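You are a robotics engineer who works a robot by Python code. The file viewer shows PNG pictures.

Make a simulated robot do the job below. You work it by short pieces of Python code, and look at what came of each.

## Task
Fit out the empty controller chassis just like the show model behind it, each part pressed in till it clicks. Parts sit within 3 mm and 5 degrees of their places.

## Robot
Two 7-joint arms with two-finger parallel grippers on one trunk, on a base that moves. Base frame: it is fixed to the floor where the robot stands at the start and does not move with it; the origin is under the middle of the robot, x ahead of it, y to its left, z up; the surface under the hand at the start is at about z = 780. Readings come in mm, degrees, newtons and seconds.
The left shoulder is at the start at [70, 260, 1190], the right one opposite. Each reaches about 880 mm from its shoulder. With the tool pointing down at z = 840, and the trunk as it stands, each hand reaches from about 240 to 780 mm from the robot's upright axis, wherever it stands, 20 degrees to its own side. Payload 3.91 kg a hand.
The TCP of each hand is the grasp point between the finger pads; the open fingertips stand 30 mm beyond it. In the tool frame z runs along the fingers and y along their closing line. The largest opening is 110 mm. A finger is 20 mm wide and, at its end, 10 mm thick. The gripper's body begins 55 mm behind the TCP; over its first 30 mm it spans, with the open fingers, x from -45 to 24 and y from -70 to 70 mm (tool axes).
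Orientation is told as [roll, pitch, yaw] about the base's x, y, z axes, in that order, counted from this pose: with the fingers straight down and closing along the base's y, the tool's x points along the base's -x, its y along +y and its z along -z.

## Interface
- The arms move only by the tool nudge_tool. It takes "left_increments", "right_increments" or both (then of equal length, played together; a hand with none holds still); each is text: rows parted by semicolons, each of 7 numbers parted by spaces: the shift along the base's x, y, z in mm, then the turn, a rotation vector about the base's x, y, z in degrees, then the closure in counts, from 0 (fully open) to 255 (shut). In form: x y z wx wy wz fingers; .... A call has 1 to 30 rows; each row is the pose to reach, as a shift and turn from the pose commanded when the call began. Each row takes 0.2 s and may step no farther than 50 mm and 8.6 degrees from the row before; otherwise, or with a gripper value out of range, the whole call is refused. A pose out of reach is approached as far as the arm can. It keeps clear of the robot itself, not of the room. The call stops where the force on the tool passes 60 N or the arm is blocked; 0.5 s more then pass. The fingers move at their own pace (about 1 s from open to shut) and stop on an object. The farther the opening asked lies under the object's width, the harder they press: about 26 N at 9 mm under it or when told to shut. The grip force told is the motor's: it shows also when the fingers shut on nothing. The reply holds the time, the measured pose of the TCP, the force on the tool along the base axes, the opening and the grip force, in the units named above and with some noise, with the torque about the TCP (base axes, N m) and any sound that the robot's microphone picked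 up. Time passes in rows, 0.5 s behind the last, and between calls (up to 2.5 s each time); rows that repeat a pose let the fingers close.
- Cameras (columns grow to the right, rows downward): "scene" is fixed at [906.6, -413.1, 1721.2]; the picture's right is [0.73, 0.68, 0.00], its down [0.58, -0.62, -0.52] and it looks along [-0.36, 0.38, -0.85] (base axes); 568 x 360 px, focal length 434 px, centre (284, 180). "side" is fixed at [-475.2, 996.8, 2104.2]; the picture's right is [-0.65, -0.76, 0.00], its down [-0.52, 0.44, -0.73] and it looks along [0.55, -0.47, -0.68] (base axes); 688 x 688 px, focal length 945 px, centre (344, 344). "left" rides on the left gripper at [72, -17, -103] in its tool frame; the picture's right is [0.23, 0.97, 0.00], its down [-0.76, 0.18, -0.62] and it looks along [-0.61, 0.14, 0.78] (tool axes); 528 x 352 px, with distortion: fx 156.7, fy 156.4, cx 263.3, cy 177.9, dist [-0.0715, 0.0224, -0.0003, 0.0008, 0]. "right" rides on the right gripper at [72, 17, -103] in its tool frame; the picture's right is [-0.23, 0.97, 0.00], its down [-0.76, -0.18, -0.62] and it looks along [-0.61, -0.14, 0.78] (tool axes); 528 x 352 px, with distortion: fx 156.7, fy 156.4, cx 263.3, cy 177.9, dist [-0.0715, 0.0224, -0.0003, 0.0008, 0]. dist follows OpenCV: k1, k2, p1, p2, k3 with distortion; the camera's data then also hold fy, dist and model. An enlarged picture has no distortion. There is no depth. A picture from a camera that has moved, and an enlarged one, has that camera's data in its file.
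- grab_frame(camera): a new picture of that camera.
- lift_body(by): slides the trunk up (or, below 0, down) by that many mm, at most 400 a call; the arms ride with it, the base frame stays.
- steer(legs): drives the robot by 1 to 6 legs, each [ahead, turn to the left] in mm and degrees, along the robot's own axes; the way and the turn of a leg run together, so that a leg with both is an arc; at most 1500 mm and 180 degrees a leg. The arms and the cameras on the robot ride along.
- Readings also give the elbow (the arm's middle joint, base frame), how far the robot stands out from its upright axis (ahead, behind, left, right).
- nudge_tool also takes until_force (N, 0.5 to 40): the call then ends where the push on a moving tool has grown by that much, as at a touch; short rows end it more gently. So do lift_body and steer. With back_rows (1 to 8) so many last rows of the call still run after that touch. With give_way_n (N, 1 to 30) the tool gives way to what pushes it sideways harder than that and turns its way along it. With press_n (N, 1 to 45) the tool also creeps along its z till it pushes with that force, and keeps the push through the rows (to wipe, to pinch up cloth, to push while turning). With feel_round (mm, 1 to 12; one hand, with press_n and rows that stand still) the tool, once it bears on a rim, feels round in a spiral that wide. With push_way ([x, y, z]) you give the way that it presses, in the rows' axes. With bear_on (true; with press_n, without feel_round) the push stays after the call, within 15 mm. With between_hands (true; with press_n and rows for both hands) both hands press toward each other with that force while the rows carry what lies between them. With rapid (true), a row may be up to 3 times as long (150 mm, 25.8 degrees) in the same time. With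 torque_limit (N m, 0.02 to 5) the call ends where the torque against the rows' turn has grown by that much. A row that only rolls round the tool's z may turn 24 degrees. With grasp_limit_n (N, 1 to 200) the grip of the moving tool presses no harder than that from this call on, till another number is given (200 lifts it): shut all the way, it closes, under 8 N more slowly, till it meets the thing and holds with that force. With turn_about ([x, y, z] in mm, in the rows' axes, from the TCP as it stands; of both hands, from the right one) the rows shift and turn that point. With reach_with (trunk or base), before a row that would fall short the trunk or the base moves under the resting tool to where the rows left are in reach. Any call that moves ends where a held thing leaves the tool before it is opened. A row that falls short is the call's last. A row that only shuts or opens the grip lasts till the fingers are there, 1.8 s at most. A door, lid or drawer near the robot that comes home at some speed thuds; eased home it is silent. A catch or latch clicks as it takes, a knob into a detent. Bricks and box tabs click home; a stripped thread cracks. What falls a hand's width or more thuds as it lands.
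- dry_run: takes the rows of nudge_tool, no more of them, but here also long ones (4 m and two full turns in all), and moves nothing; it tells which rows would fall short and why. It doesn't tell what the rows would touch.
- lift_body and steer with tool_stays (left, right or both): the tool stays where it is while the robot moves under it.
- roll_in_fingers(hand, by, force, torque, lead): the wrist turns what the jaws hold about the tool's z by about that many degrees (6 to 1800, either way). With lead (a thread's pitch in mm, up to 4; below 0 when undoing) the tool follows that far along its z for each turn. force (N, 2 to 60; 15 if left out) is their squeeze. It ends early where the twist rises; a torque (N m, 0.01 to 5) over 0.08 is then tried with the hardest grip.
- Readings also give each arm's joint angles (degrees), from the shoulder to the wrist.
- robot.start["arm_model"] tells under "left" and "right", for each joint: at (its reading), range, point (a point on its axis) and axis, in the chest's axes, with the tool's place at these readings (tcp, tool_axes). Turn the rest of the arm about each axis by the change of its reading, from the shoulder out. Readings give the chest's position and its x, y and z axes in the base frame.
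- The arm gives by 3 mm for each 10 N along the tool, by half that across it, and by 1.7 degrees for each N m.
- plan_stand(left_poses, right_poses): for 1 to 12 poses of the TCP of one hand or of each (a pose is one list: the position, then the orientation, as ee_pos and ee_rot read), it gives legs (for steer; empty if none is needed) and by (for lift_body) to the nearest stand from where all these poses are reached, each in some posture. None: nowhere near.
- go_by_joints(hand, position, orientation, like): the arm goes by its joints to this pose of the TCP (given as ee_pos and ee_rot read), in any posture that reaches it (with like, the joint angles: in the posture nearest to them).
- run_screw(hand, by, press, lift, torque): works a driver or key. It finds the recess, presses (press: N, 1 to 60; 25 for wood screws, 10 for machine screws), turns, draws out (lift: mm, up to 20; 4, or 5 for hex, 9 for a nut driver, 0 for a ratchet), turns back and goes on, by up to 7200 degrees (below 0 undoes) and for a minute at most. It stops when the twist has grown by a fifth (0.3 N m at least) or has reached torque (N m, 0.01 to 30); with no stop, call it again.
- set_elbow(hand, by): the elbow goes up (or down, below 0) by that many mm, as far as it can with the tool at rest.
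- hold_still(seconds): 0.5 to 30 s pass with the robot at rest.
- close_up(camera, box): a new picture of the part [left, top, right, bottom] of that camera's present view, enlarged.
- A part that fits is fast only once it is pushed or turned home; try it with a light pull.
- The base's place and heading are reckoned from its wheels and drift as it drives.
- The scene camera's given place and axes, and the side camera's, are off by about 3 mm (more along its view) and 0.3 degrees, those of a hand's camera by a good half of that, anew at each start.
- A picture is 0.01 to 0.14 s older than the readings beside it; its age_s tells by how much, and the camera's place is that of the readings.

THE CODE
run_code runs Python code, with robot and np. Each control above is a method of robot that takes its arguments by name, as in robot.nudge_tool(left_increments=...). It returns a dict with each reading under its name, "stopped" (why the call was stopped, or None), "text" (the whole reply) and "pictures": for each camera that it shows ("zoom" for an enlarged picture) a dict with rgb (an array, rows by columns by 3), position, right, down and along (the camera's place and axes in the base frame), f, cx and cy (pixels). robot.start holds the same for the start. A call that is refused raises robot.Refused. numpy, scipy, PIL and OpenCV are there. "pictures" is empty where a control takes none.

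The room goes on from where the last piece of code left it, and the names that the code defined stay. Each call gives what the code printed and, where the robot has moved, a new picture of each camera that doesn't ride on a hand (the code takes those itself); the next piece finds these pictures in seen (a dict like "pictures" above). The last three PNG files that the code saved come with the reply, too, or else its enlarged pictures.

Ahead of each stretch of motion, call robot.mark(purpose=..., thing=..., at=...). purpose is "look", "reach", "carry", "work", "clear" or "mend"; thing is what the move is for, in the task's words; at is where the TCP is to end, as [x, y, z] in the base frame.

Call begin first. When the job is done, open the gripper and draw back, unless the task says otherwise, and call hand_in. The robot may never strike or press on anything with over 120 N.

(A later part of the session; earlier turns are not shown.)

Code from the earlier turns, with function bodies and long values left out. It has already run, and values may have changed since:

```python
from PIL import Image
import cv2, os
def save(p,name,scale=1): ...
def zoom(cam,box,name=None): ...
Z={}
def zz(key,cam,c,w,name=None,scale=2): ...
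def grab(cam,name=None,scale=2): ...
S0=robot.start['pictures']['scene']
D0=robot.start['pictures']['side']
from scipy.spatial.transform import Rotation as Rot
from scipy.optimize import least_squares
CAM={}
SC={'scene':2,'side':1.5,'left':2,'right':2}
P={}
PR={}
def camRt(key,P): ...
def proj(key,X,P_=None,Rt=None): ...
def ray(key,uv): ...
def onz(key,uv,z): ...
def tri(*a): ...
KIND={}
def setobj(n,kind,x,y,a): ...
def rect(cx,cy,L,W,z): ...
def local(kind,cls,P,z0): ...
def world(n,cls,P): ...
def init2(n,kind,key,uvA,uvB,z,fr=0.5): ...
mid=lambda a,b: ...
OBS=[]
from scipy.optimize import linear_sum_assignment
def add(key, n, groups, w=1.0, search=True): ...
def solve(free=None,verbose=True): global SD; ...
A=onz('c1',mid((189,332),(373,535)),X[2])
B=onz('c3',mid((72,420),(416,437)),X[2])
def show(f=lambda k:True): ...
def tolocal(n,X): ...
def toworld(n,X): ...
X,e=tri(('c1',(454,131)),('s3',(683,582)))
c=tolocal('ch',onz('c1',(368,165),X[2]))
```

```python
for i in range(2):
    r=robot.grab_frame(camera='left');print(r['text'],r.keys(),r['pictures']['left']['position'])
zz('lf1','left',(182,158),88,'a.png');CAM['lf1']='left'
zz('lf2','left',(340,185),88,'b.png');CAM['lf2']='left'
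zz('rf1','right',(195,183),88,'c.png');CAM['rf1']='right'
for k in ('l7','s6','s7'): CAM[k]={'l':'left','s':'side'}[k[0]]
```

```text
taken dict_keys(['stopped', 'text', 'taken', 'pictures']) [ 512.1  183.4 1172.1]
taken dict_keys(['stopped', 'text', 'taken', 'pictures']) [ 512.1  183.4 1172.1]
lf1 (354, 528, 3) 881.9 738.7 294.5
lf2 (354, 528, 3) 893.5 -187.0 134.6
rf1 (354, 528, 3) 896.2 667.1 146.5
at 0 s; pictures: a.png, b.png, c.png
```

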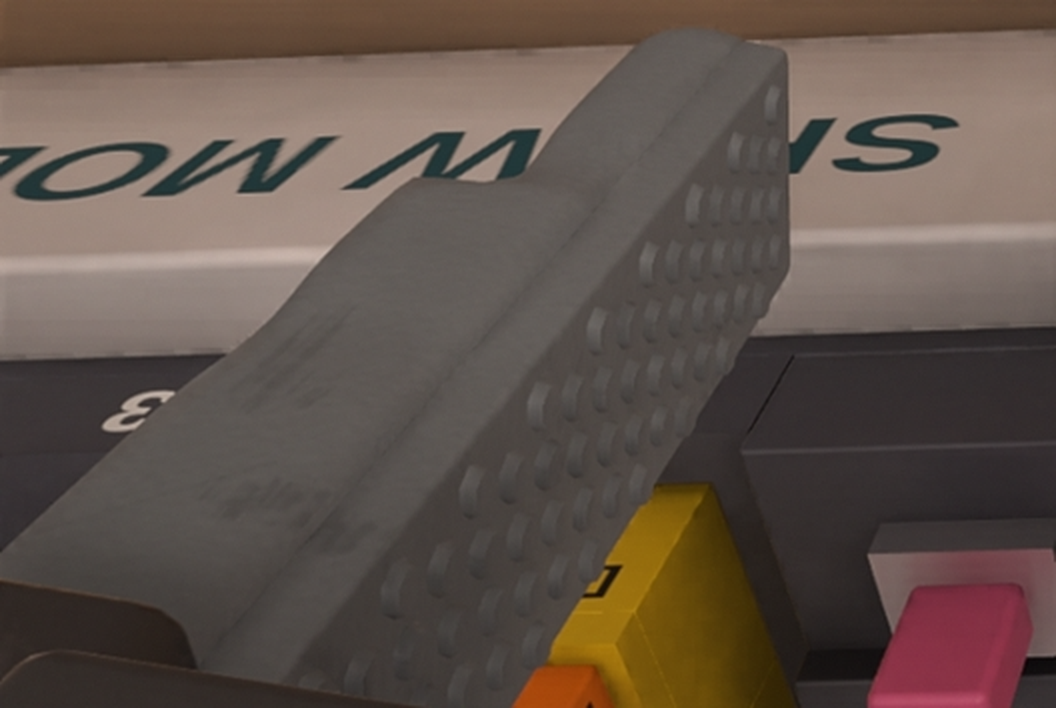

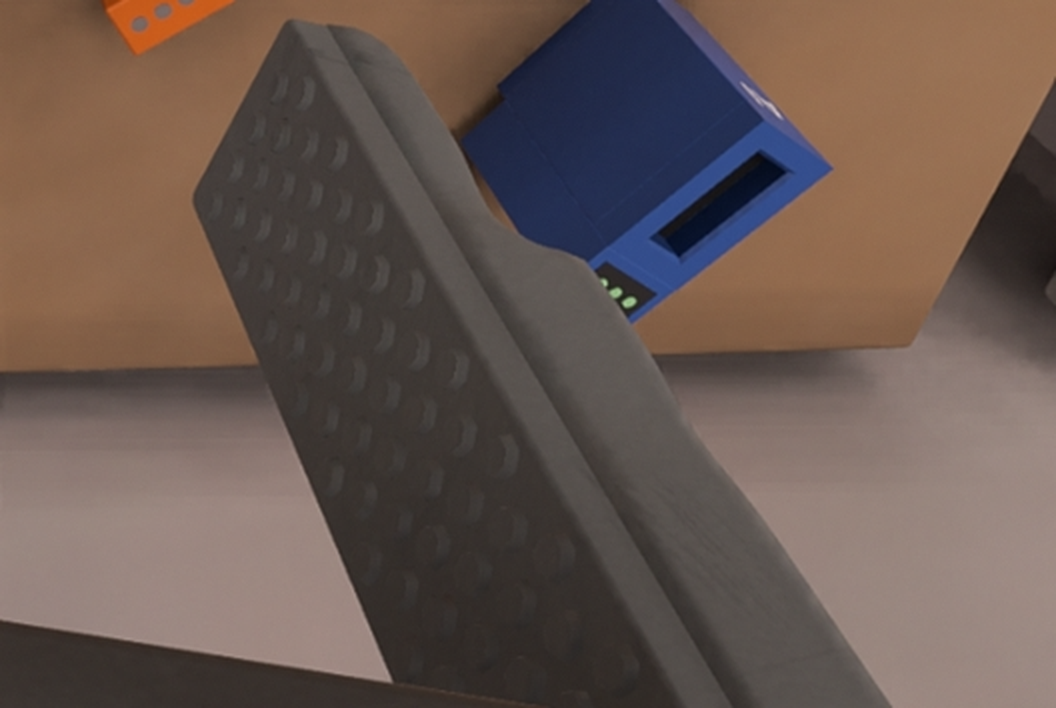

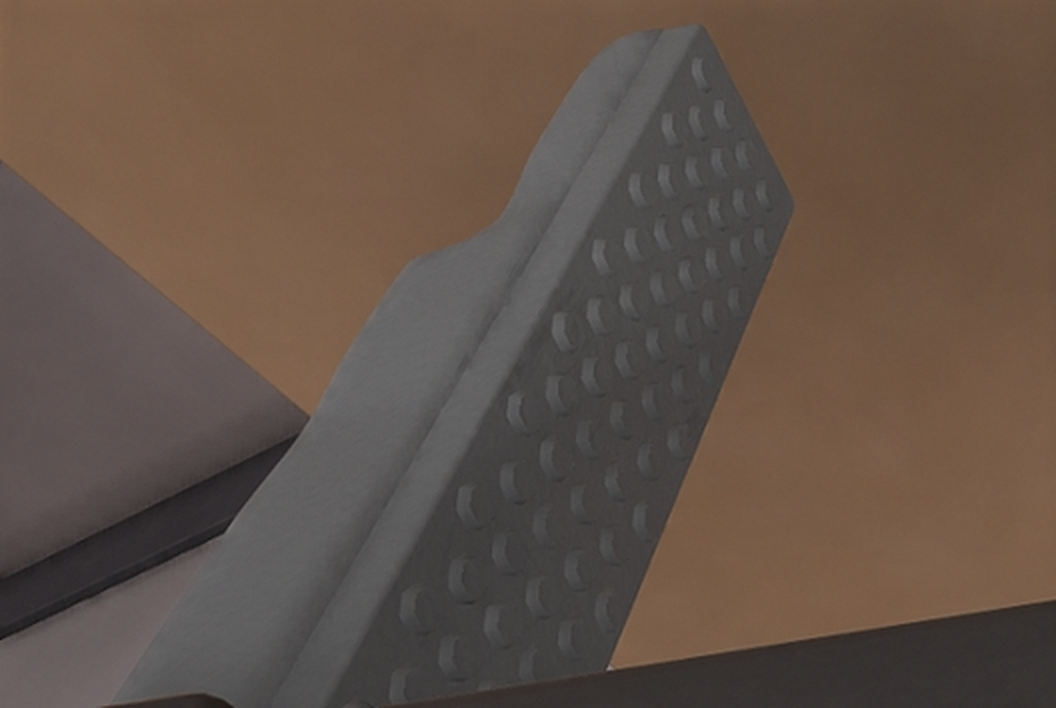

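```python
st=robot.start
for k,uvs,h in [('lf1',[(788,50),(790,272)],'left'),('lf2',[(289,18),(190,198)],'left'),('rf1',[(704,22),(796,208)],'right'),('r3',[(440,349),(437,500)],'right')]:
    T=np.array(st[h+'_ee_pos'])
    for uv in uvs: print(k,onz(k,uv,T[2]-30)-T)
# finger step
T=np.array(st['left_ee_pos'])
for uv in [(415,178),(500,181),(535,160),(640,42),(265,325),(5,552)]:
    t,d=ray('lf1',uv);print(uv,t+d*(T[0]-9-t[0])/d[0]-T)
AM=st['arm_model']
def fk(h,q,chest=np.array([0.7,-0.2,1189.6]),pts=False):
    m=AM[h];R=np.eye(3);t=np.zeros(3);PP=[]
    for i in range(7):
        a=np.array(m['axis'][i]);p=np.array(m['point'][i])
        PP.append(R@p+t+chest)
        Ri=Rot.from_rotvec(a/np.linalg.norm(a)*np.radians(q[i]-m['at'][i])).as_matrix()
        t=t+R@(p-Ri@p);R=R@Ri
    out=(R@np.array(m['tcp'])+t+chest,R@np.array(m['tool_axes']).T)
    return (out,PP) if pts else out
def row(d,w,g): return ' '.join(f'{v:.2f}' for v in list(d)+list(w))+f' {int(round(g))}'
def dry(h,poses):
    T=np.array(st[h+'_ee_pos']);rows=[];prev=np.r_[T,0]
    for p in poses:
        p=np.array(p,float);n=int(abs(p[3]-prev[3])//80)+1
        for i in range(1,n+1):
            q=prev+(p-prev)*i/n;rows.append(row(q[:3]-T,[0,0,q[3]],0))
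        prev=p
    return robot.dry_run(**{h+'_increments':';'.join(rows)})
r=dry('left',[(695,473,930,-19),(695,473,855,-19),(695,473,960,-19),(453,-42,960,15),(453,-42,863,15)]);print(r)
```

```text
lf1 [ -9.21 -54.84 -30.  ]
lf1 [ 10.63 -54.84 -30.  ]
lf2 [ -9.15  58.83 -30.  ]
lf2 [ 10.56  58.57 -30.  ]
rf1 [ -8.97 -54.01 -30.  ]
rf1 [ 11.14 -54.38 -30.  ]
r3 [ -8.83  59.18 -30.  ]
r3 [ 10.86  59.2  -30.  ]
(415, 178) [ -9.   -69.26  -0.75]
(500, 181) [ -9.   -64.81  -2.46]
(535, 160) [ -9.   -64.05  -5.99]
(640, 42) [ -9.   -64.65 -26.4 ]
(265, 325) [ -9.   -68.9   17.72]
(5, 552) [ -9.   -69.52  38.79]
{'stopped': None, 'text': 'left hand would fall short: row 1, 2, 3, 4, 5 (row 1: joint 3 at its end (1 is at the shoulder); short by 31.0 mm and 2.0 degrees; another posture of the arm reaches the last pose; with reach_with the robot looks for a place from which the rows are in reach)', 'left hand would fall short': 'row 1, 2, 3, 4, 5 (row 1: joint 3 at its end (1 is at the shoulder); short by 31.0 mm and 2.0 degrees; another posture of the arm reaches the last pose; with reach_with the robot looks for a place from which the rows are in reach)', 'pictures': {}}
at 0 s; pictures: scene, side
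```

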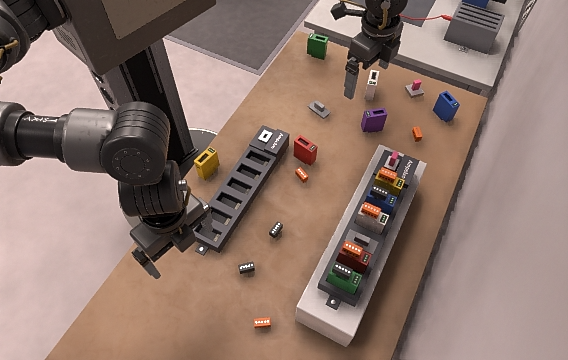

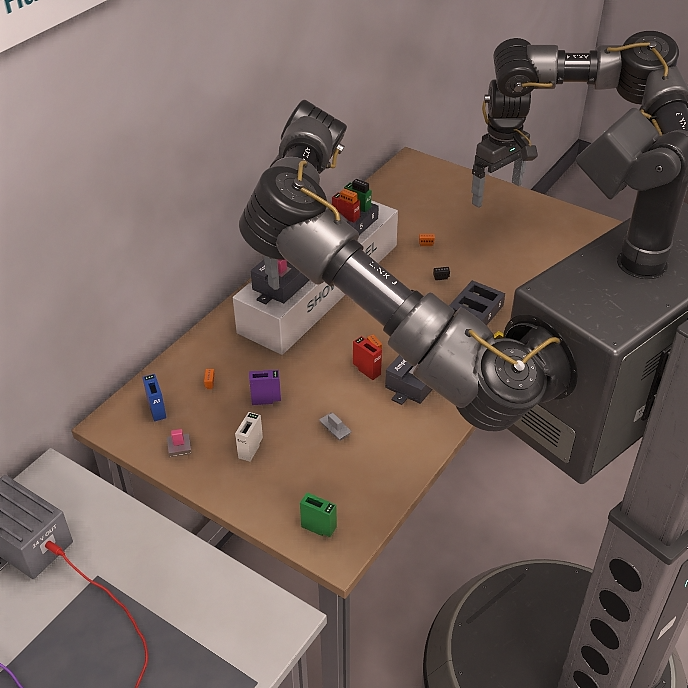

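```python
R0m=np.diag([-1.,1,-1])
def toolR(rot): return Rot.from_euler('xyz',rot,degrees=True).as_matrix()@R0m
HP={}  # hand pseudo objects: name->(pos,R,width)
_world0=world
def world(n,cls,P):
    if n in HP:
        T,R,w=HP[n]
        if cls=='tip': X=np.array([(sx*P['fw'],sy*(w/2+P['fg']),P['fz']) for sx in(1,-1) for sy in(1,-1)])
        return T+X@R.T
    return _world0(n,cls,P)
P.update(fw=9.8,fg=0.6,fz=29.5);PR['fz']=(30,1.0);PR['fg']=(0.6,0.8)
for h in('left','right'): HP[h+'_0']=(np.array(st[h+'_ee_pos']),toolR(st[h+'_ee_rot']),110.)
add('lf1','left_0',dict(tip=[(788,50),(790,272)]),.4,False)
add('lf2','left_0',dict(tip=[(289,18),(190,198)]),.4,False)
add('rf1','right_0',dict(tip=[(704,22),(796,208)]),.4,False)
add('r3','right_0',dict(tip=[(440,349),(437,500)]),.5,False)
add('c3','right_0',dict(tip=[(260,446)]),.4,False)
add('p5','left_0',dict(tip=[(573,54)]),.4,False)
solve();show(lambda k:k[:4] in('left','righ','scen','side') or k[0]=='f' or k[:2] in('ch','zt'))
def ik(h,pos,yaw,q0,dz=0,fix=None,base=(0,0)):
    m=AM[h];rg=np.array(m['range']);ch=np.array([0.7+base[0],-0.2+base[1],1189.6+dz]);Rt=toolR([0,0,yaw])
    lo,hi=rg[:,0].copy(),rg[:,1].copy();lo[6],hi[6]=-500,500
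    def f(q):
        p,R=fk(h,q,ch)
        r=[p-pos,200*Rot.from_matrix(R@Rt.T).as_rotvec(),0.003*(q-q0)*np.array([1,1,1,1,1,1,0.01])]
        if fix: r.append([q[fix[0]]-fix[1]])
        return np.concatenate(r)
    s=least_squares(f,np.clip(q0,lo+1e-3,hi-1e-3),bounds=(lo,hi))
    return s.x,np.linalg.norm(s.fun[:6]),fk(h,s.x,ch,True)[1][3]
slot=lambda i:toworld('ch',(0,(3.5-i)*P['pitch'],P['chz']))
for dz in (0,-100,-200):
  print('dz',dz)
  for n,pos in [('blue',(695,473,855)),('white',(499,396,855)),('green',(282,413,855)),('green up',(282,413,960)),('don',(587,493,835)),('O2',(685,357,822)),('blank',(435,248,824)),('s2',(453,-42,863)),('s2 up',(453,-42,960)),('s4',(477,-130,850)),('s6',(502,-219,863)),('usb',(413,57,870))]:
    q,e,el=ik('left',np.array(pos),0,np.array(AM['left']['at']),dz);print(n,q,round(e,1),el)
```

```text
rms 0.4896822871126964 []
scene0=1.78±0.73; scene1=1.64±0.77; scene2=2.61±0.90; scene3=0.09±0.04; scene4=0.23±0.04; scene5=-0.40±0.04; side0=-1.10±1.26; side1=1.27±1.25; side2=-0.89±1.31; side3=0.02±0.04; side4=-0.12±0.04; side5=0.26±0.03; left0=-1.24±0.15; left1=-1.06±0.53; left2=1.10±0.73; left3=0.06±0.05; left4=-0.02±0.03; left5=0.04±0.03; right0=-4.45±0.27; right1=-0.10±0.56; right2=0.65±0.76; right3=0.01±0.08; right4=-0.13±0.07; right5=0.02±0.05; zt=780.29±0.92; chz=813.61±0.92; ch.x=471.19±0.27; ch.y=-110.28±0.20; ch.a=15.31±0.05; fw=9.80±0.10; fg=1.01±0.19; fz=29.32±0.81
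dz 0
blue [  87.38   18.92 -147.     20.26  -54.07   49.95  111.33] 11.9 [ 432.32  366.68 1147.19]
white [  98.16   50.38 -118.68  100.25  -67.1     1.24  138.81] 0.0 [ 332.14  534.15 1212.23]
green [  99.9    74.62 -123.46  142.04  -72.68  -16.92  154.06] 0.0 [ 196.81  618.01 1194.4 ]
green up [ 143.1    71.8  -147.    144.    -74.57    8.01  155.12] 19.2 [ 171.81  614.21 1281.47]
don [  92.35   43.5  -119.91   62.    -65.34   14.4   111.22] 0.0 [ 363.81  500.99 1186.28]
O2 [  88.29   14.12 -137.72   33.41  -56.96   37.27  121.45] 0.0 [ 441.65  332.07 1155.72]
blank [  92.11   35.42 -116.75  117.42  -66.29   -9.88  169.52] 0.0 [ 395.13  456.78 1187.72]
s2 [  94.92   -7.97 -110.33   90.39  -68.95    4.75  188.36] 0.0 [ 440.71  178.77 1210.85]
s2 up [ 105.46   -6.26 -103.72   94.61  -73.39   14.11  191.08] 0.0 [ 431.74  188.82 1282.09]
s4 [  91.72  -23.   -112.38   63.34  -69.86   11.57  178.09] 0.0 [ 407.75   85.75 1188.11]
s6 [ 82.39 -23.   -92.26  53.79 -74.72  -6.7  165.44] 51.5 [ 403.54   83.64 1144.05]
usb [  95.65    6.53 -109.63  113.74  -70.36   -2.33  195.84] 0.0 [ 448.88  274.06 1216.75]
dz -100
blue [  98.32   19.58 -147.     24.65  -65.71   50.93  104.03] 12.2 [ 432.57  370.86 1116.44]
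white [ 110.11   51.67 -115.65  104.35  -77.65    9.57  140.95] 0.0 [ 315.97  539.54 1165.34]
green [ 141.86   71.85 -147.    144.    -74.11    6.74  155.1 ] 18.6 [ 173.57  614.33 1179.02]
green up [ 165.75   67.32 -147.    144.    -80.53   29.94  155.7 ] 17.7 [ 135.32  602.66 1239.84]
don [ 104.24   44.95 -120.11   66.32  -75.61   17.12  110.89] 0.0 [ 352.19  508.37 1145.19]
O2 [  98.53   16.76 -131.79   39.22  -69.5    35.15  115.91] 0.0 [ 438.4   347.01 1124.07]
blank [ 104.49   37.32 -111.77  124.81  -72.97    2.23  175.64] 0.0 [ 381.55  466.52 1158.29]
s2 [ 105.78   -6.22 -103.53   94.65  -73.52   14.43  191.1 ] 0.0 [ 431.24  189.09 1184.22]
s2 up [116.04  -5.19 -97.91  93.1  -78.11  25.33 189.15] 0.0 [ 408.39  195.25 1250.14]
s4 [ 104.53  -21.45 -107.92   69.38  -72.69   20.75  181.88] 0.0 [ 403.29   94.15 1166.18]
s6 [ 99.04 -23.   -97.51  60.05 -73.25  11.16 175.46] 49.3 [ 403.2    83.87 1138.61]
usb [ 107.25    8.44 -102.28  118.33  -73.42   10.5   199.58] 0.0 [ 434.07  285.61 1195.8 ]
dz -200
blue [ 108.66   19.79 -147.     27.69  -74.81   50.93   98.44] 22.3 [ 421.5   372.22 1080.86]
white [ 124.49   49.27 -118.38  103.13  -84.     20.9   139.44] 0.0 [ 299.28  528.97 1129.13]
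green [ 164.73   67.68 -147.    144.    -80.39   29.01  155.66] 18.5 [ 137.43  603.67 1136.57]
green up [ 170.     58.13 -135.16  141.44  -84.     44.82  158.59] 24.3 [ 129.92  569.86 1200.92]
don [ 116.12   42.06 -124.57   63.87  -84.     24.26  107.25] 0.0 [ 345.75  494.58 1105.15]
O2 [ 109.08   13.94 -141.78   39.85  -72.75   47.39  114.66] 0.0 [ 429.82  332.51 1088.35]
blank [ 116.82   38.3  -106.29  126.32  -78.21   17.22  176.82] 0.0 [ 355.81  471.19 1124.26]
s2 [116.35  -5.17 -97.76  92.96 -78.27  25.68 189.  ] 0.0 [ 407.48  195.32 1152.06]
s2 up [126.99  -5.92 -95.45  84.82 -84.    37.49 180.96] 0.0 [ 370.24  190.29 1211.98]
s4 [ 115.75  -21.15 -103.41   67.35  -78.06   30.88  178.92] 0.0 [ 381.59   95.36 1131.9 ]
s6 [ 116.47  -23.   -104.55   63.06  -65.57   30.44  183.13] 50.0 [ 375.17   84.54 1132.87]
usb [118.42  10.31 -95.59 116.87 -76.48  24.67 198.14] 0.0 [ 404.12  297.4  1166.9 ]
at 0 s; pictures: none, as the robot has not moved
```

```python
import time
def rotm(a,th):
    K=np.array([[0,-a[2],a[1]],[a[2],0,-a[0]],[-a[1],a[0],0]]);return np.eye(3)+np.sin(th)*K+(1-np.cos(th))*K@K
AX={h:[np.array(a)/np.linalg.norm(a) for a in AM[h]['axis']] for h in AM};PT={h:np.array(AM[h]['point']) for h in AM}
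def fkc(h,q):
    R=np.eye(3);t=np.zeros(3);PP=[];AA=[]
    for i in range(7):
        a=AX[h][i];p=PT[h][i];PP.append(R@p+t);AA.append(R@a)
        Ri=rotm(a,np.radians(q[i]-AM[h]['at'][i]));t=t+R@(p-Ri@p);R=R@Ri
    return R@np.array(AM[h]['tcp'])+t,R@np.array(AM[h]['tool_axes']).T,np.array(PP),np.array(AA)
def ik2(h,pos,yaw,B,q0=None,mg=3):
    bx,by,th,dz=B;c,s=np.cos(np.radians(th)),np.sin(np.radians(th))
    d=np.array(pos,float)-[bx+.7,by-.2,1189.6+dz];p0=np.array([c*d[0]+s*d[1],-s*d[0]+c*d[1],d[2]]);Rt=toolR([0,0,yaw-th])
    rg=np.array(AM[h]['range']);lo,hi=rg[:,0]+mg,rg[:,1]-mg;lo[6],hi[6]=-600,600
    q0=np.array(AM[h]['at']) if q0 is None else np.array(q0)
    def f(q):
        p,R,_,_=fkc(h,q);return np.r_[p-p0,600*Rot.from_matrix(R@Rt.T).as_rotvec(),0.003*(q-q0)]
    def J(q):
        p,R,PP,AA=fkc(h,q);return np.r_[np.cross(AA,p-PP).T*np.pi/180,600*AA.T*np.pi/180,0.003*np.eye(7)]
    s=least_squares(f,np.clip(q0,lo+1e-3,hi-1e-3),jac=J,bounds=(lo,hi),max_nfev=60)
    return s.x,np.linalg.norm(s.fun[:6])
xy=lambda n:(P[n+'.x'],P[n+'.y'])
LP=[('blu',xy('blu'),(853,930)),('whi',xy('whi'),(853,930)),('gre',xy('gre'),(853,900)),('don',xy('don'),(832,900)),('O2',xy('O2'),(821,900)),('bla',xy('bla'),(823,880)),('s6',slot(6)[:2],(860,930)),('s2',slot(2)[:2],(860,940)),('usb',(413,55),(870,920))]
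RP=[('yel',xy('yel'),(853,910)),('s1',slot(1)[:2],(860,910)),('O3',xy('O3'),(821,900)),('s6',slot(6)[:2],(888,930))]
t0=time.time()
for B in [(0,0,0,0),(0,0,-10,0),(0,0,-10,80),(30,0,0,0),(75,-6,-9,0),(75,-6,-9,80),(85,-8,-11,60),(85,-8,-11,120),(40,-60,0,0)]:
    out=[]
    for h,L in(('left',LP),('right',RP)):
        for n,p,zs in L:
            for z in zs:
                q,e=ik2(h,(*p,z),0,B)
                if e>0.3: out.append(f'{h[0]}:{n}@{z}:{e:.0f}')
    print(B,out)
print(time.time()-t0)
print('table corner',tri(('s5',(687,953)),('p4',(175,146))), onz('s5',(1030,510),780), onz('c2',(0,290),780))
```

```text
(0, 0, 0, 0) ['l:blu@853:21', 'l:blu@930:20', 'l:gre@853:2', 'l:gre@900:22', 'l:s6@860:93', 'l:s6@930:91', 'r:O3@821:26', 'r:O3@900:19']
(0, 0, -10, 0) ['l:gre@853:15', 'l:gre@900:36', 'l:s6@860:26', 'l:s6@930:23', 'r:O3@821:69', 'r:O3@900:61']
(0, 0, -10, 80) ['l:s6@860:34', 'l:s6@930:27', 'r:O3@821:86', 'r:O3@900:69']
(30, 0, 0, 0) ['l:gre@853:22', 'l:gre@900:44', 'l:s6@860:87', 'l:s6@930:85']
(75, -6, -9, 0) ['l:gre@853:47', 'l:gre@900:71', 'l:bla@880:21', 'l:s6@860:18', 'l:s6@930:15']
(75, -6, -9, 80) ['l:gre@900:27', 'l:s6@860:22', 'l:s6@930:18', 'r:O3@821:15']
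(85, -8, -11, 60) ['l:gre@853:11', 'l:gre@900:42', 'l:bla@880:6', 'l:s6@860:6', 'l:s6@930:2', 'r:O3@821:9']
(85, -8, -11, 120) ['l:gre@900:1', 'l:s6@860:10', 'l:s6@930:5', 'r:O3@821:27', 'r:O3@900:4']
(40, -60, 0, 0) ['l:blu@853:8', 'l:blu@930:8', 'l:gre@900:26', 'l:s6@860:32', 'l:s6@930:30']
7.268232822418213
table corner (array([162.16, 457.82, 778.67]), [0.1, 0.1]) [192.73 343.16 780.  ] [ 323.98 -138.58  780.  ]
at 0 s; pictures: none, as the robot has not moved
```

```python
rng=np.random.default_rng(0)
def multi(h,pos,B,n=40,mg=1):
    rg=np.array(AM[h]['range']);S=[]
    for i in range(n):
        q,e=ik2(h,pos,0,B,rng.uniform(rg[:,0],rg[:,1]),mg);S.append((e,q))
    S.sort(key=lambda s:s[0]);return S
for e,q in multi('left',(502,-221,860),(0,0,0,0))[:12:2]: print(round(e,1),q)
for th in (-10,-13,-16,-20):
    print(th,ik2('left',(502,-221,860),-75,(0,0,th,0),mg=1))
print(robot.plan_stand(left_poses=[[502,-221,862,0,0,-75],[502,-221,930,0,0,-75],[695,471,853,0,0,-110]]))
print(robot.plan_stand(left_poses=[[502,-221,862,0,0,-75],[695,471,853,0,0,-110],[282,411,853,0,0,112],[435,246,823,0,0,178]],right_poses=[[730,-278,821,0,0,48],[361,-99,853,0,0,94]]))
for poses in ([(282,411,930,-248),(282,411,853,-248)],[(282,411,900,-248),(282,411,853,-248)],[(502,-221,930,-75),(502,-221,860,-75)],[(477,-132,930,-165),(477,-132,850,-165)],[(695,471,930,-110),(695,471,853,-110)]):
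    print(poses,dry('left',poses)['text'])
for poses in ([(730,-278,900,48),(730,-278,821,48)],[(361,-99,930,94),(361,-99,853,94),(441,0,930,15),(441,0,860,15)],[(361,-99,930,184),(361,-99,853,184),(441,0,930,105),(441,0,860,105)]):
    print(poses,dry('right',poses)['text'])
```

```text
84.1 [  83.58  -22.    -93.29   56.66  -82.75   -4.7  -191.58]
84.1 [ 83.58 -22.   -93.29  56.66 -82.75  -4.7  168.42]
84.1 [ 83.58 -22.   -93.29  56.66 -82.75  -4.7  168.42]
84.1 [  83.57  -22.    -93.29   56.66  -82.75   -4.7  -191.58]
84.1 [ 83.57 -22.   -93.29  56.66 -82.75  -4.7  168.42]
84.1 [ 83.57 -22.   -93.29  56.66 -82.75  -4.71 168.42]
-10 (array([ 85.52, -22.  , -98.2 ,  46.41, -81.71,   1.4 ,  93.83]), np.float64(18.790285255467893))
-13 (array([  88.87,  -22.  , -107.82,   46.7 ,  -76.45,   11.07,   98.19]), np.float64(0.007728018687315572))
-16 (array([  91.87,  -16.94, -112.42,   56.69,  -71.46,   13.92,  106.57]), np.float64(0.006211472740633801))
-20 (array([  92.23,  -10.35, -111.03,   64.58,  -71.39,   11.04,  111.35]), np.float64(0.0011818584660504934))
{'stopped': None, 'text': 'legs: [[75.0, 0.0], [0.0, -15.0]]\nby: -100.0', 'legs': [[75.0, 0.0], [0.0, -15.0]], 'by': -100.0, 'pictures': {}}
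{'stopped': None, 'text': 'legs: [[0.0, -45.0], [212.1, 0.0], [0.0, 45.0]]\nby: 0.0', 'legs': [[0.0, -45.0], [212.1, 0.0], [0.0, 45.0]], 'by': 0.0, 'pictures': {}}
[(282, 411, 930, -248), (282, 411, 853, -248)] left hand would fall short: row 4, 5 (row 4: joint 3, 4 at its end (1 is at the shoulder); short by 62.0 mm and 39.0 degrees; another posture of the arm reaches the last pose; with reach_with the robot looks for a place from which the rows are in reach)
[(282, 411, 900, -248), (282, 411, 853, -248)] left hand would fall short: row 4 (row 4: joint 3, 4 at its end (1 is at the shoulder); short by 45.0 mm and 27.0 degrees; another posture of the arm reaches the last pose; with reach_with the robot looks for a place from which the rows are in reach)
[(502, -221, 930, -75), (502, -221, 860, -75)] left hand would fall short: row 1, 2 (row 1: joint 2, 5 at its end (1 is at the shoulder); short by 100.0 mm and 16.0 degrees; no clear posture reaches the last pose from here; it does with the tool turned by [-15.0, -26.0, 0.0] degrees about the base axes; with reach_with the robot looks for a place from which the rows are in reach)
[(477, -132, 930, -165), (477, -132, 850, -165)] every row is in reach
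[(695, 471, 930, -110), (695, 471, 853, -110)] left hand would fall short: row 2, 3 (row 2: joint 3 at its end (1 is at the shoulder); short by 31.0 mm and 10.0 degrees; another posture of the arm reaches the last pose; with reach_with the robot looks for a place from which the rows are in reach)
[(730, -278, 900, 48), (730, -278, 821, 48)] right hand would fall short: row 1, 2 (row 1: joint 3 at its end (1 is at the shoulder); short by 20.0 mm and 5.0 degrees; another posture of the arm reaches the last pose; with reach_with the robot looks for a place from which the rows are in reach)
[(361, -99, 930, 94), (361, -99, 853, 94), (441, 0, 930, 15), (441, 0, 860, 15)] right hand would fall short: row 4, 5 (row 4: joint 5, 7 at its end (1 is at the shoulder); short by 7.0 mm and 4.0 degrees; another posture of the arm reaches the last pose; with reach_with the robot looks for a place from which the rows are in reach)
[(361, -99, 930, 184), (361, -99, 853, 184), (441, 0, 930, 105), (441, 0, 860, 105)] every row is in reach
at 0 s; pictures: scene, side
```

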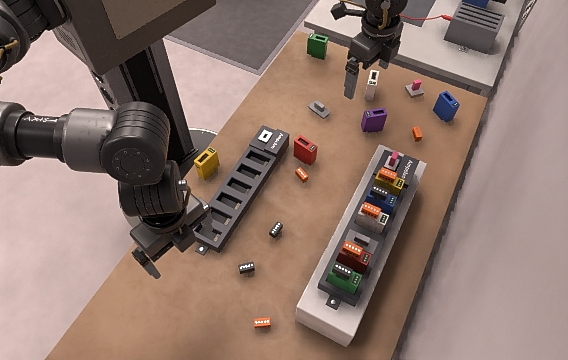

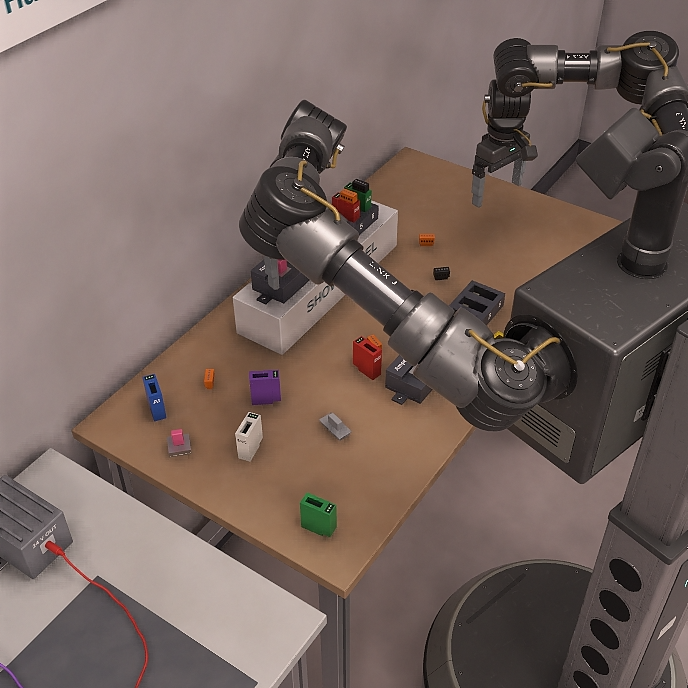

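```python
def margin(h,pos,B):
    # smallest horizontal distance to the workspace edge, capped at 40
    worst=0;q0,e0=ik2(h,pos,0,B,mg=0.5)
    if e0>0.3: return -round(e0)
    for a in range(0,360,45):
        q,e=ik2(h,np.array(pos)+40*np.array([np.cos(np.radians(a)),np.sin(np.radians(a)),0]),0,B,q0,mg=0.5);worst=max(worst,e)
    return round(40-worst)
LP=[('blu',xy('blu'),(853,)),('gre',xy('gre'),(900,)),('don',xy('don'),(832,)),('O2',xy('O2'),(821,)),('bla',xy('bla'),(880,)),('red',xy('red'),(930,)),('s6',slot(6)[:2],(860,)),('s4',slot(4)[:2],(850,)),('usb',(413,55),(920,)),('s1',slot(1)[:2],(930,))]
RP=[('yel',xy('yel'),(910,)),('s1',slot(1)[:2],(860,)),('red',xy('red'),(853,)),('O3',xy('O3'),(821,)),('B1',xy('B1'),(821,)),('B2',xy('B2'),(821,)),('s2',slot(2)[:2],(930,))]
for B in [(0,0,0,0),(0,0,0,70),(0,0,-16,110),(120,-14,-13,70),(130,-37,-16,110)]:
    print(B,[f'{h[0]}:{n}:{margin(h,(*p,z),B)}' for h,L in(('left',LP),('right',RP)) for n,p,zs in L for z in zs])
for y in (-140,-150,-160): print(y,dry('left',[(477,y,930,-165),(477,y,850,-165)])['text'][:130])
```

```text
(0, 0, 0, 0) ['l:blu:-19', 'l:gre:-11', 'l:don:40', 'l:O2:15', 'l:bla:40', 'l:red:40', 'l:s6:-82', 'l:s4:6', 'l:usb:40', 'l:s1:40', 'r:yel:40', 'r:s1:40', 'r:red:21', 'r:O3:-24', 'r:B1:40', 'r:B2:40', 'r:s2:40']
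(0, 0, 0, 70) ['l:blu:-28', 'l:gre:31', 'l:don:40', 'l:O2:-3', 'l:bla:40', 'l:red:40', 'l:s6:-87', 'l:s4:-5', 'l:usb:40', 'l:s1:40', 'r:yel:40', 'r:s1:40', 'r:red:13', 'r:O3:-38', 'r:B1:40', 'r:B2:40', 'r:s2:40']
(0, 0, -16, 110) ['l:blu:24', 'l:gre:40', 'l:don:40', 'l:O2:40', 'l:bla:40', 'l:red:40', 'l:s6:9', 'l:s4:40', 'l:usb:40', 'l:s1:40', 'r:yel:40', 'r:s1:20', 'r:red:-94', 'r:O3:-118', 'r:B1:-41', 'r:B2:-25', 'r:s2:40']
(120, -14, -13, 70) ['l:blu:40', 'l:gre:-25', 'l:don:40', 'l:O2:40', 'l:bla:-19', 'l:red:40', 'l:s6:28', 'l:s4:40', 'l:usb:-4', 'l:s1:40', 'r:yel:40', 'r:s1:38', 'r:red:-50', 'r:O3:17', 'r:B1:40', 'r:B2:40', 'r:s2:40']
(130, -37, -16, 110) ['l:blu:40', 'l:gre:34', 'l:don:40', 'l:O2:40', 'l:bla:22', 'l:red:40', 'l:s6:40', 'l:s4:40', 'l:usb:-10', 'l:s1:38', 'r:yel:40', 'r:s1:9', 'r:red:-83', 'r:O3:-6', 'r:B1:40', 'r:B2:40', 'r:s2:40']
-140 every row is in reach
-150 left hand would fall short: row 3, 4 (row 3: joint 2, 5 at its end (1 is at the shoulder); short by 9.0 mm and 3.0 degrees; no cle
-160 left hand would fall short: row 3, 4 (row 3: joint 2, 5 at its end (1 is at the shoulder); short by 20.0 mm and 8.0 degrees; no cl
at 0 s; pictures: scene, side
```

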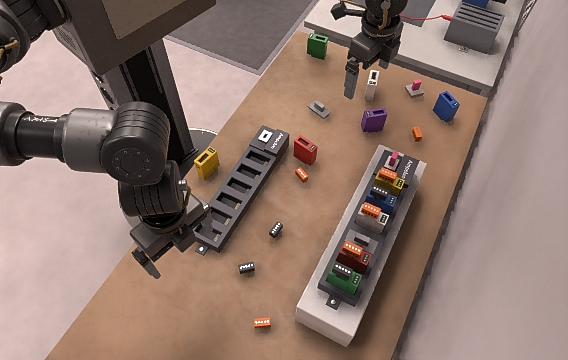

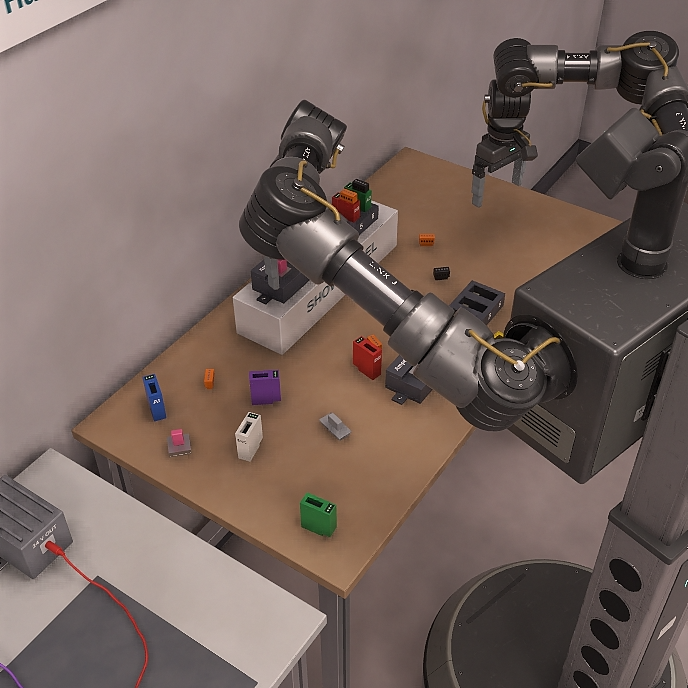

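```python
LAST=dict(st)
YAW={'left':0.1,'right':0.0};GRIP={'left':0,'right':0}
cnt=lambda w:float(np.clip(255*(1-w/110),0,255))
def upd(r):
    for k,v in r.items():
        if k!='pictures': LAST[k]=v
    for h in YAW:
        y=LAST[h+'_ee_rot'][2];YAW[h]+= (y-YAW[h]+180)%360-180
    return r
def pose(h): return np.r_[LAST[h+'_ee_pos'],YAW[h]]
def brief(r,h):
    skip=('text','pictures','stands out','chest axes','trunk travel left (down, up)')
    o='right' if h=='left' else 'left'
    print(' | '.join(f"{k.replace(h+'_','')}: {v}" for k,v in r.items() if k not in skip and not k.startswith(o+'_') and v is not None))
def trap(t,t0,T,ramp=0.5):
    # smooth trapezoid 0..1
    if T<=1e-6: return (np.asarray(t)>=t0)*1.0
    r=min(ramp,T/2);u=np.clip(np.asarray(t,float)-t0,0,T)
    g=lambda x:x/2-r/(2*np.pi)*np.sin(np.pi*x/r)
    return np.where(u<r,g(u),np.where(u>T-r,T-r-g(T-u),u-r/2))/(T-r)
def dur(d,v,ramp=0.5): return 0 if abs(d)<1e-6 else max(abs(d)/v+ramp,0.6)
def plan(A,B,ztop=None,zgo=None,lag=0.3):
    # rise to ztop, travel once z>zgo, sink at the end
    A=np.array(A,float);B=np.array(B,float)
    zt=max(A[2],B[2]) if ztop is None else max(ztop,A[2],B[2])
    Tu=dur(zt-A[2],150);tt=np.linspace(0,Tu,100)
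    t1=0 if zgo is None or zgo<=A[2] else tt[np.argmax(A[2]+(zt-A[2])*trap(tt,0,Tu)>=min(zgo,zt-0.01))]
    Tm=max(dur(np.linalg.norm(B[:2]-A[:2]),205),dur(B[3]-A[3],41))
    Td=dur(zt-B[2],120);T=t1+Tm+(lag if Td else 0);T=max(T,Tu+Td if Tu and Td else max(Tu,Td))
    n=int(np.ceil(T/0.2-1e-6));t=np.arange(1,n+1)*T/n
    s=trap(t,t1,Tm);W=A+(B-A)*s[:,None]
    W[:,2]=A[2]+(zt-A[2])*trap(t,0,Tu)+(B[2]-zt)*trap(t,T-Td,Td)
    return W
def mkrows(h,W,g=None,level=True):
    A=pose(h);n=len(W)
    g=np.full(n,GRIP[h]) if g is None else np.broadcast_to(g,(n,))
    rot=LAST[h+'_ee_rot'];Rm=toolR(rot);E=Rot.from_matrix(toolR([0,0,rot[2]])@Rm.T).as_rotvec()
    if not level or np.degrees(np.linalg.norm(E))<0.15: E=E*0
    rows=[]
    for i,w in enumerate(W):
        dy=w[3]-A[3]
        v=np.degrees((Rot.from_rotvec([0,0,np.radians(dy)])*Rot.from_rotvec(E*(i+1)/n)).as_rotvec())
        if abs(dy)>90 and v[2]*dy<0: v=v-360*v/np.linalg.norm(v)
        rows.append(row(w[:3]-A[:3],v,g[i]))
    return ';'.join(rows),g[-1]
def go(h,W,g=None,level=True,check=True,**kw):
    W=np.atleast_2d(W);rows,gl=mkrows(h,W,g,level)
    if check:
        d=robot.dry_run(**{h+'_increments':rows})
        if 'every row' not in d['text']: raise Exception(d['text'])
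    r=robot.nudge_tool(**{h+'_increments':rows},**kw)
    GRIP[h]=gl
    if not r['stopped']: YAW[h]=W[-1][3]
    upd(r);brief(r,h);return r
def line(A,B,T):
    n=int(np.ceil(T/0.2-1e-6));s=trap(np.arange(1,n+1)*T/n,0,T,0.4)
    return np.array(A,float)+(np.array(B,float)-np.array(A,float))*s[:,None]
def gramp(h,n,w,a=0.0,b=0.8):
    u=np.clip((np.arange(1,n+1)/n-a)/(b-a),0,1);return GRIP[h]+(cnt(w)-GRIP[h])*u
print(dry('left',[(*xy('yel'),893,-85.4),(*xy('yel'),853,-85.4),(*xy('yel'),910,-85.4),(*slot(1)[:2],910,-164.7),(*slot(1)[:2],858,-164.7)])['text'])
W=plan(pose('left'),(*xy('yel'),895,P['yel.a']-180));print(W)
# robot body vs table
Z['D0']=D0;CAM['D0']='side';Z['S0']=S0;CAM['S0']='scene'
t,d=ray('D0',(583*1.5,483*1.5));print('chest low corner',t+d*(188-t[1])/d[1])
t,d=ray('S0',(113*2,68*2));print('chest low corner',t+d*(-188-t[1])/d[1])
for z in (100,200,300,400): print(z,proj('D0',np.array([[200,430,z],[310,20,z]]))/1.5)
zz('tmp','side',(440,570),236,'a.png',1.2)
```

```text
every row is in reach
[[ 582.27  195.1  1067.9    -0.79]
 [ 569.64  178.32 1067.9    -5.62]
 [ 549.54  151.63 1067.9   -13.31]
 [ 528.92  124.23 1067.9   -21.19]
 [ 508.3    96.84 1067.9   -29.08]
 [ 487.67   69.44 1064.55  -36.96]
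 [ 467.05   42.05 1049.26  -44.85]
 [ 446.43   14.66 1026.55  -52.73]
 [ 425.81  -12.74 1003.47  -60.62]
 [ 405.19  -40.13  980.39  -68.5 ]
 [ 384.57  -67.51  957.31  -76.38]
 [ 367.49  -90.21  934.23  -82.91]
 [ 361.26  -98.48  911.75  -85.29]
 [ 361.05  -98.76  897.61  -85.38]
 [ 361.05  -98.76  895.    -85.38]]
chest low corner [ -48.73  188.   1032.05]
chest low corner [ 266.62 -188.   1135.61]
100 [[344.49 747.22]
 [444.18 601.79]]
200 [[344.28 725.93]
 [447.09 578.45]]
300 [[344.05 703.09]
 [450.18 553.61]]
400 [[343.8  678.52]
 [453.48 527.12]]
tmp (688, 688, 3) 2755.3 64.1 -314.8
at 0 s; pictures: scene, side, a.png
```

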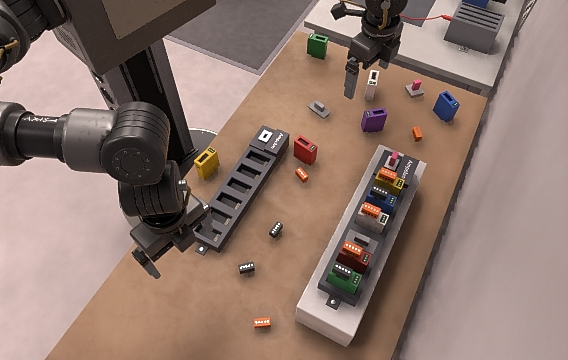

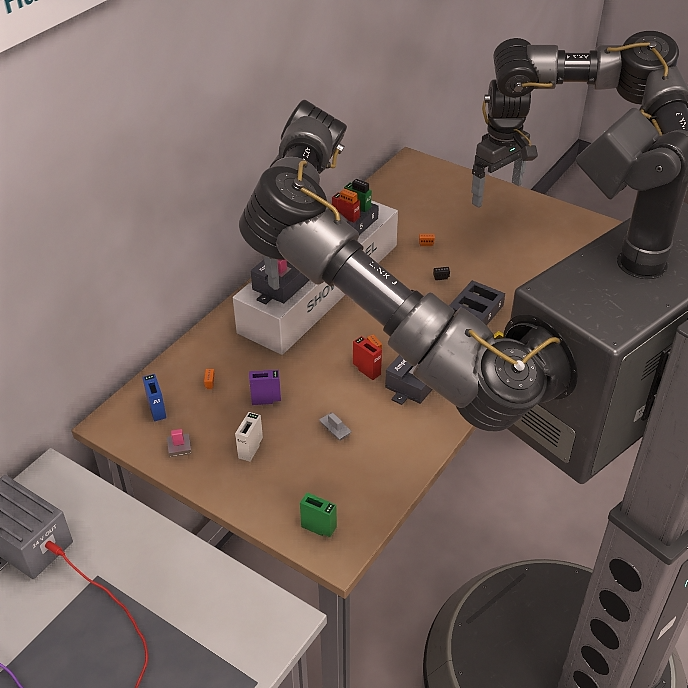

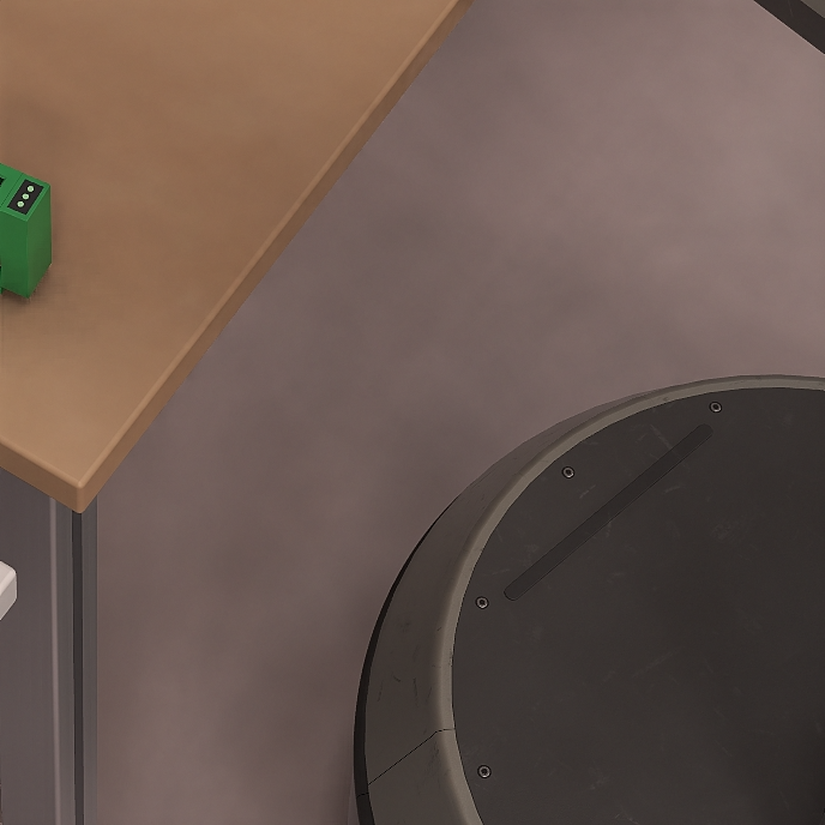

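```python
NS=[0]
def rawpix(p,X):
    R=np.array([p['right'],p['down'],p['along']]).T;q=(np.atleast_2d(X)-p['position'])@R
    x,y=q[:,0]/q[:,2],q[:,1]/q[:,2]
    if 'dist' in p:
        k=p['dist'];r2=x*x+y*y;m=1+k[0]*r2+k[1]*r2*r2;x,y=x*m,y*m
    return np.c_[p['cx']+p['f']*x,p['cy']+p['f']*y]
def look(cam,X,w,name=None,grp=None):
    p={'scene':S0,'side':D0}.get(cam) or grab(cam)
    c=rawpix(p,X)[0];Hh,Ww=p['rgb'].shape[:2];hh=w*Hh/Ww
    c=(float(np.clip(c[0],w/2,Ww-w/2)),float(np.clip(c[1],hh/2,Hh-hh/2)))
    NS[0]+=1;key=f'{cam[:2]}{NS[0]}'
    z=zoom(cam,[c[0]-w/2,c[1]-hh/2,c[0]+w/2,c[1]+hh/2]);z['grp']=grp;Z[key]=z;CAM[key]=cam
    z['hands']={h:(np.array(LAST[h+'_ee_pos']),toolR(LAST[h+'_ee_rot']),LAST[h+'_width']) for h in YAW}
    if name: save(z,name,SC[cam])
    print('pic',key,name);return key
def over(key,items,name):
    s=SC[CAM[key]];im=Image.fromarray(Z[key]['rgb']);im=np.array(im.resize((int(im.width*s),int(im.height*s)),Image.LANCZOS))
    for it in items:
        X=world(*it,P) if isinstance(it,tuple) else it
        uv=proj(key,X)
        for u in uv:
            if abs(u).max()<5000: cv2.circle(im,(int(round((u[0]-.5)*8)),int(round((u[1]-.5)*8))),56,(0,255,255),1,cv2.LINE_AA,3)
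        ok=[tuple(int(round(v)) for v in u) for u in uv if 0<u[0]<im.shape[1] and 0<u[1]<im.shape[0]]
        print(key,it if isinstance(it,tuple) else '',ok)
    Image.fromarray(im).save(name)
robot.mark(purpose='reach',thing='yellow module',at=[*xy('yel'),853])
r=go('left',W,gramp('left',len(W),48))
k1=look('left',(*xy('yel'),830),130);over(k1,[('yel','top'),('yel','led'),('yel','sock')],'a.png')
k2=look('left',slot(2),150);over(k2,[('ch','slot')],'b.png')
grab('left','c.png');
```

```text
time_s: 3.4 | ee_pos: [361.0, -99.9, 894.8] | ee_rot: [-0.1, 0.1, -85.6] | ft_force: [0.2, 0.8, 0.0] | moment: [0.03, 0.0, -0.01] | width: 47.9 | finger_force: 0.1 | joint angles: [107.4, -20.2, -114.5, 101.1, -57.0, 10.5, 125.2] | elbow: [400.8, 104.2, 1279.0] | left joints allow a turn about the tool's z of: [50.0, -50.0] | robot x, y, heading: [-3.6, -0.3, -0.1] | chest position: [-0.2, -1.2, 1188.5]
pic le1 None
le1 ('yel', 'top') [(492, 194), (687, 240), (414, 582), (574, 612)]
le1 ('yel', 'led') [(577, 275)]
le1 ('yel', 'sock') [(505, 366), (596, 385), (462, 558), (543, 574)]
pic le2 None
le2 ('ch', 'slot') [(815, 146), (420, 128), (746, 285), (662, 455), (379, 268), (328, 441), (613, 554), (551, 679), (299, 542), (262, 669)]
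at 3 s; pictures: scene, side, a.png, b.png, c.png
```

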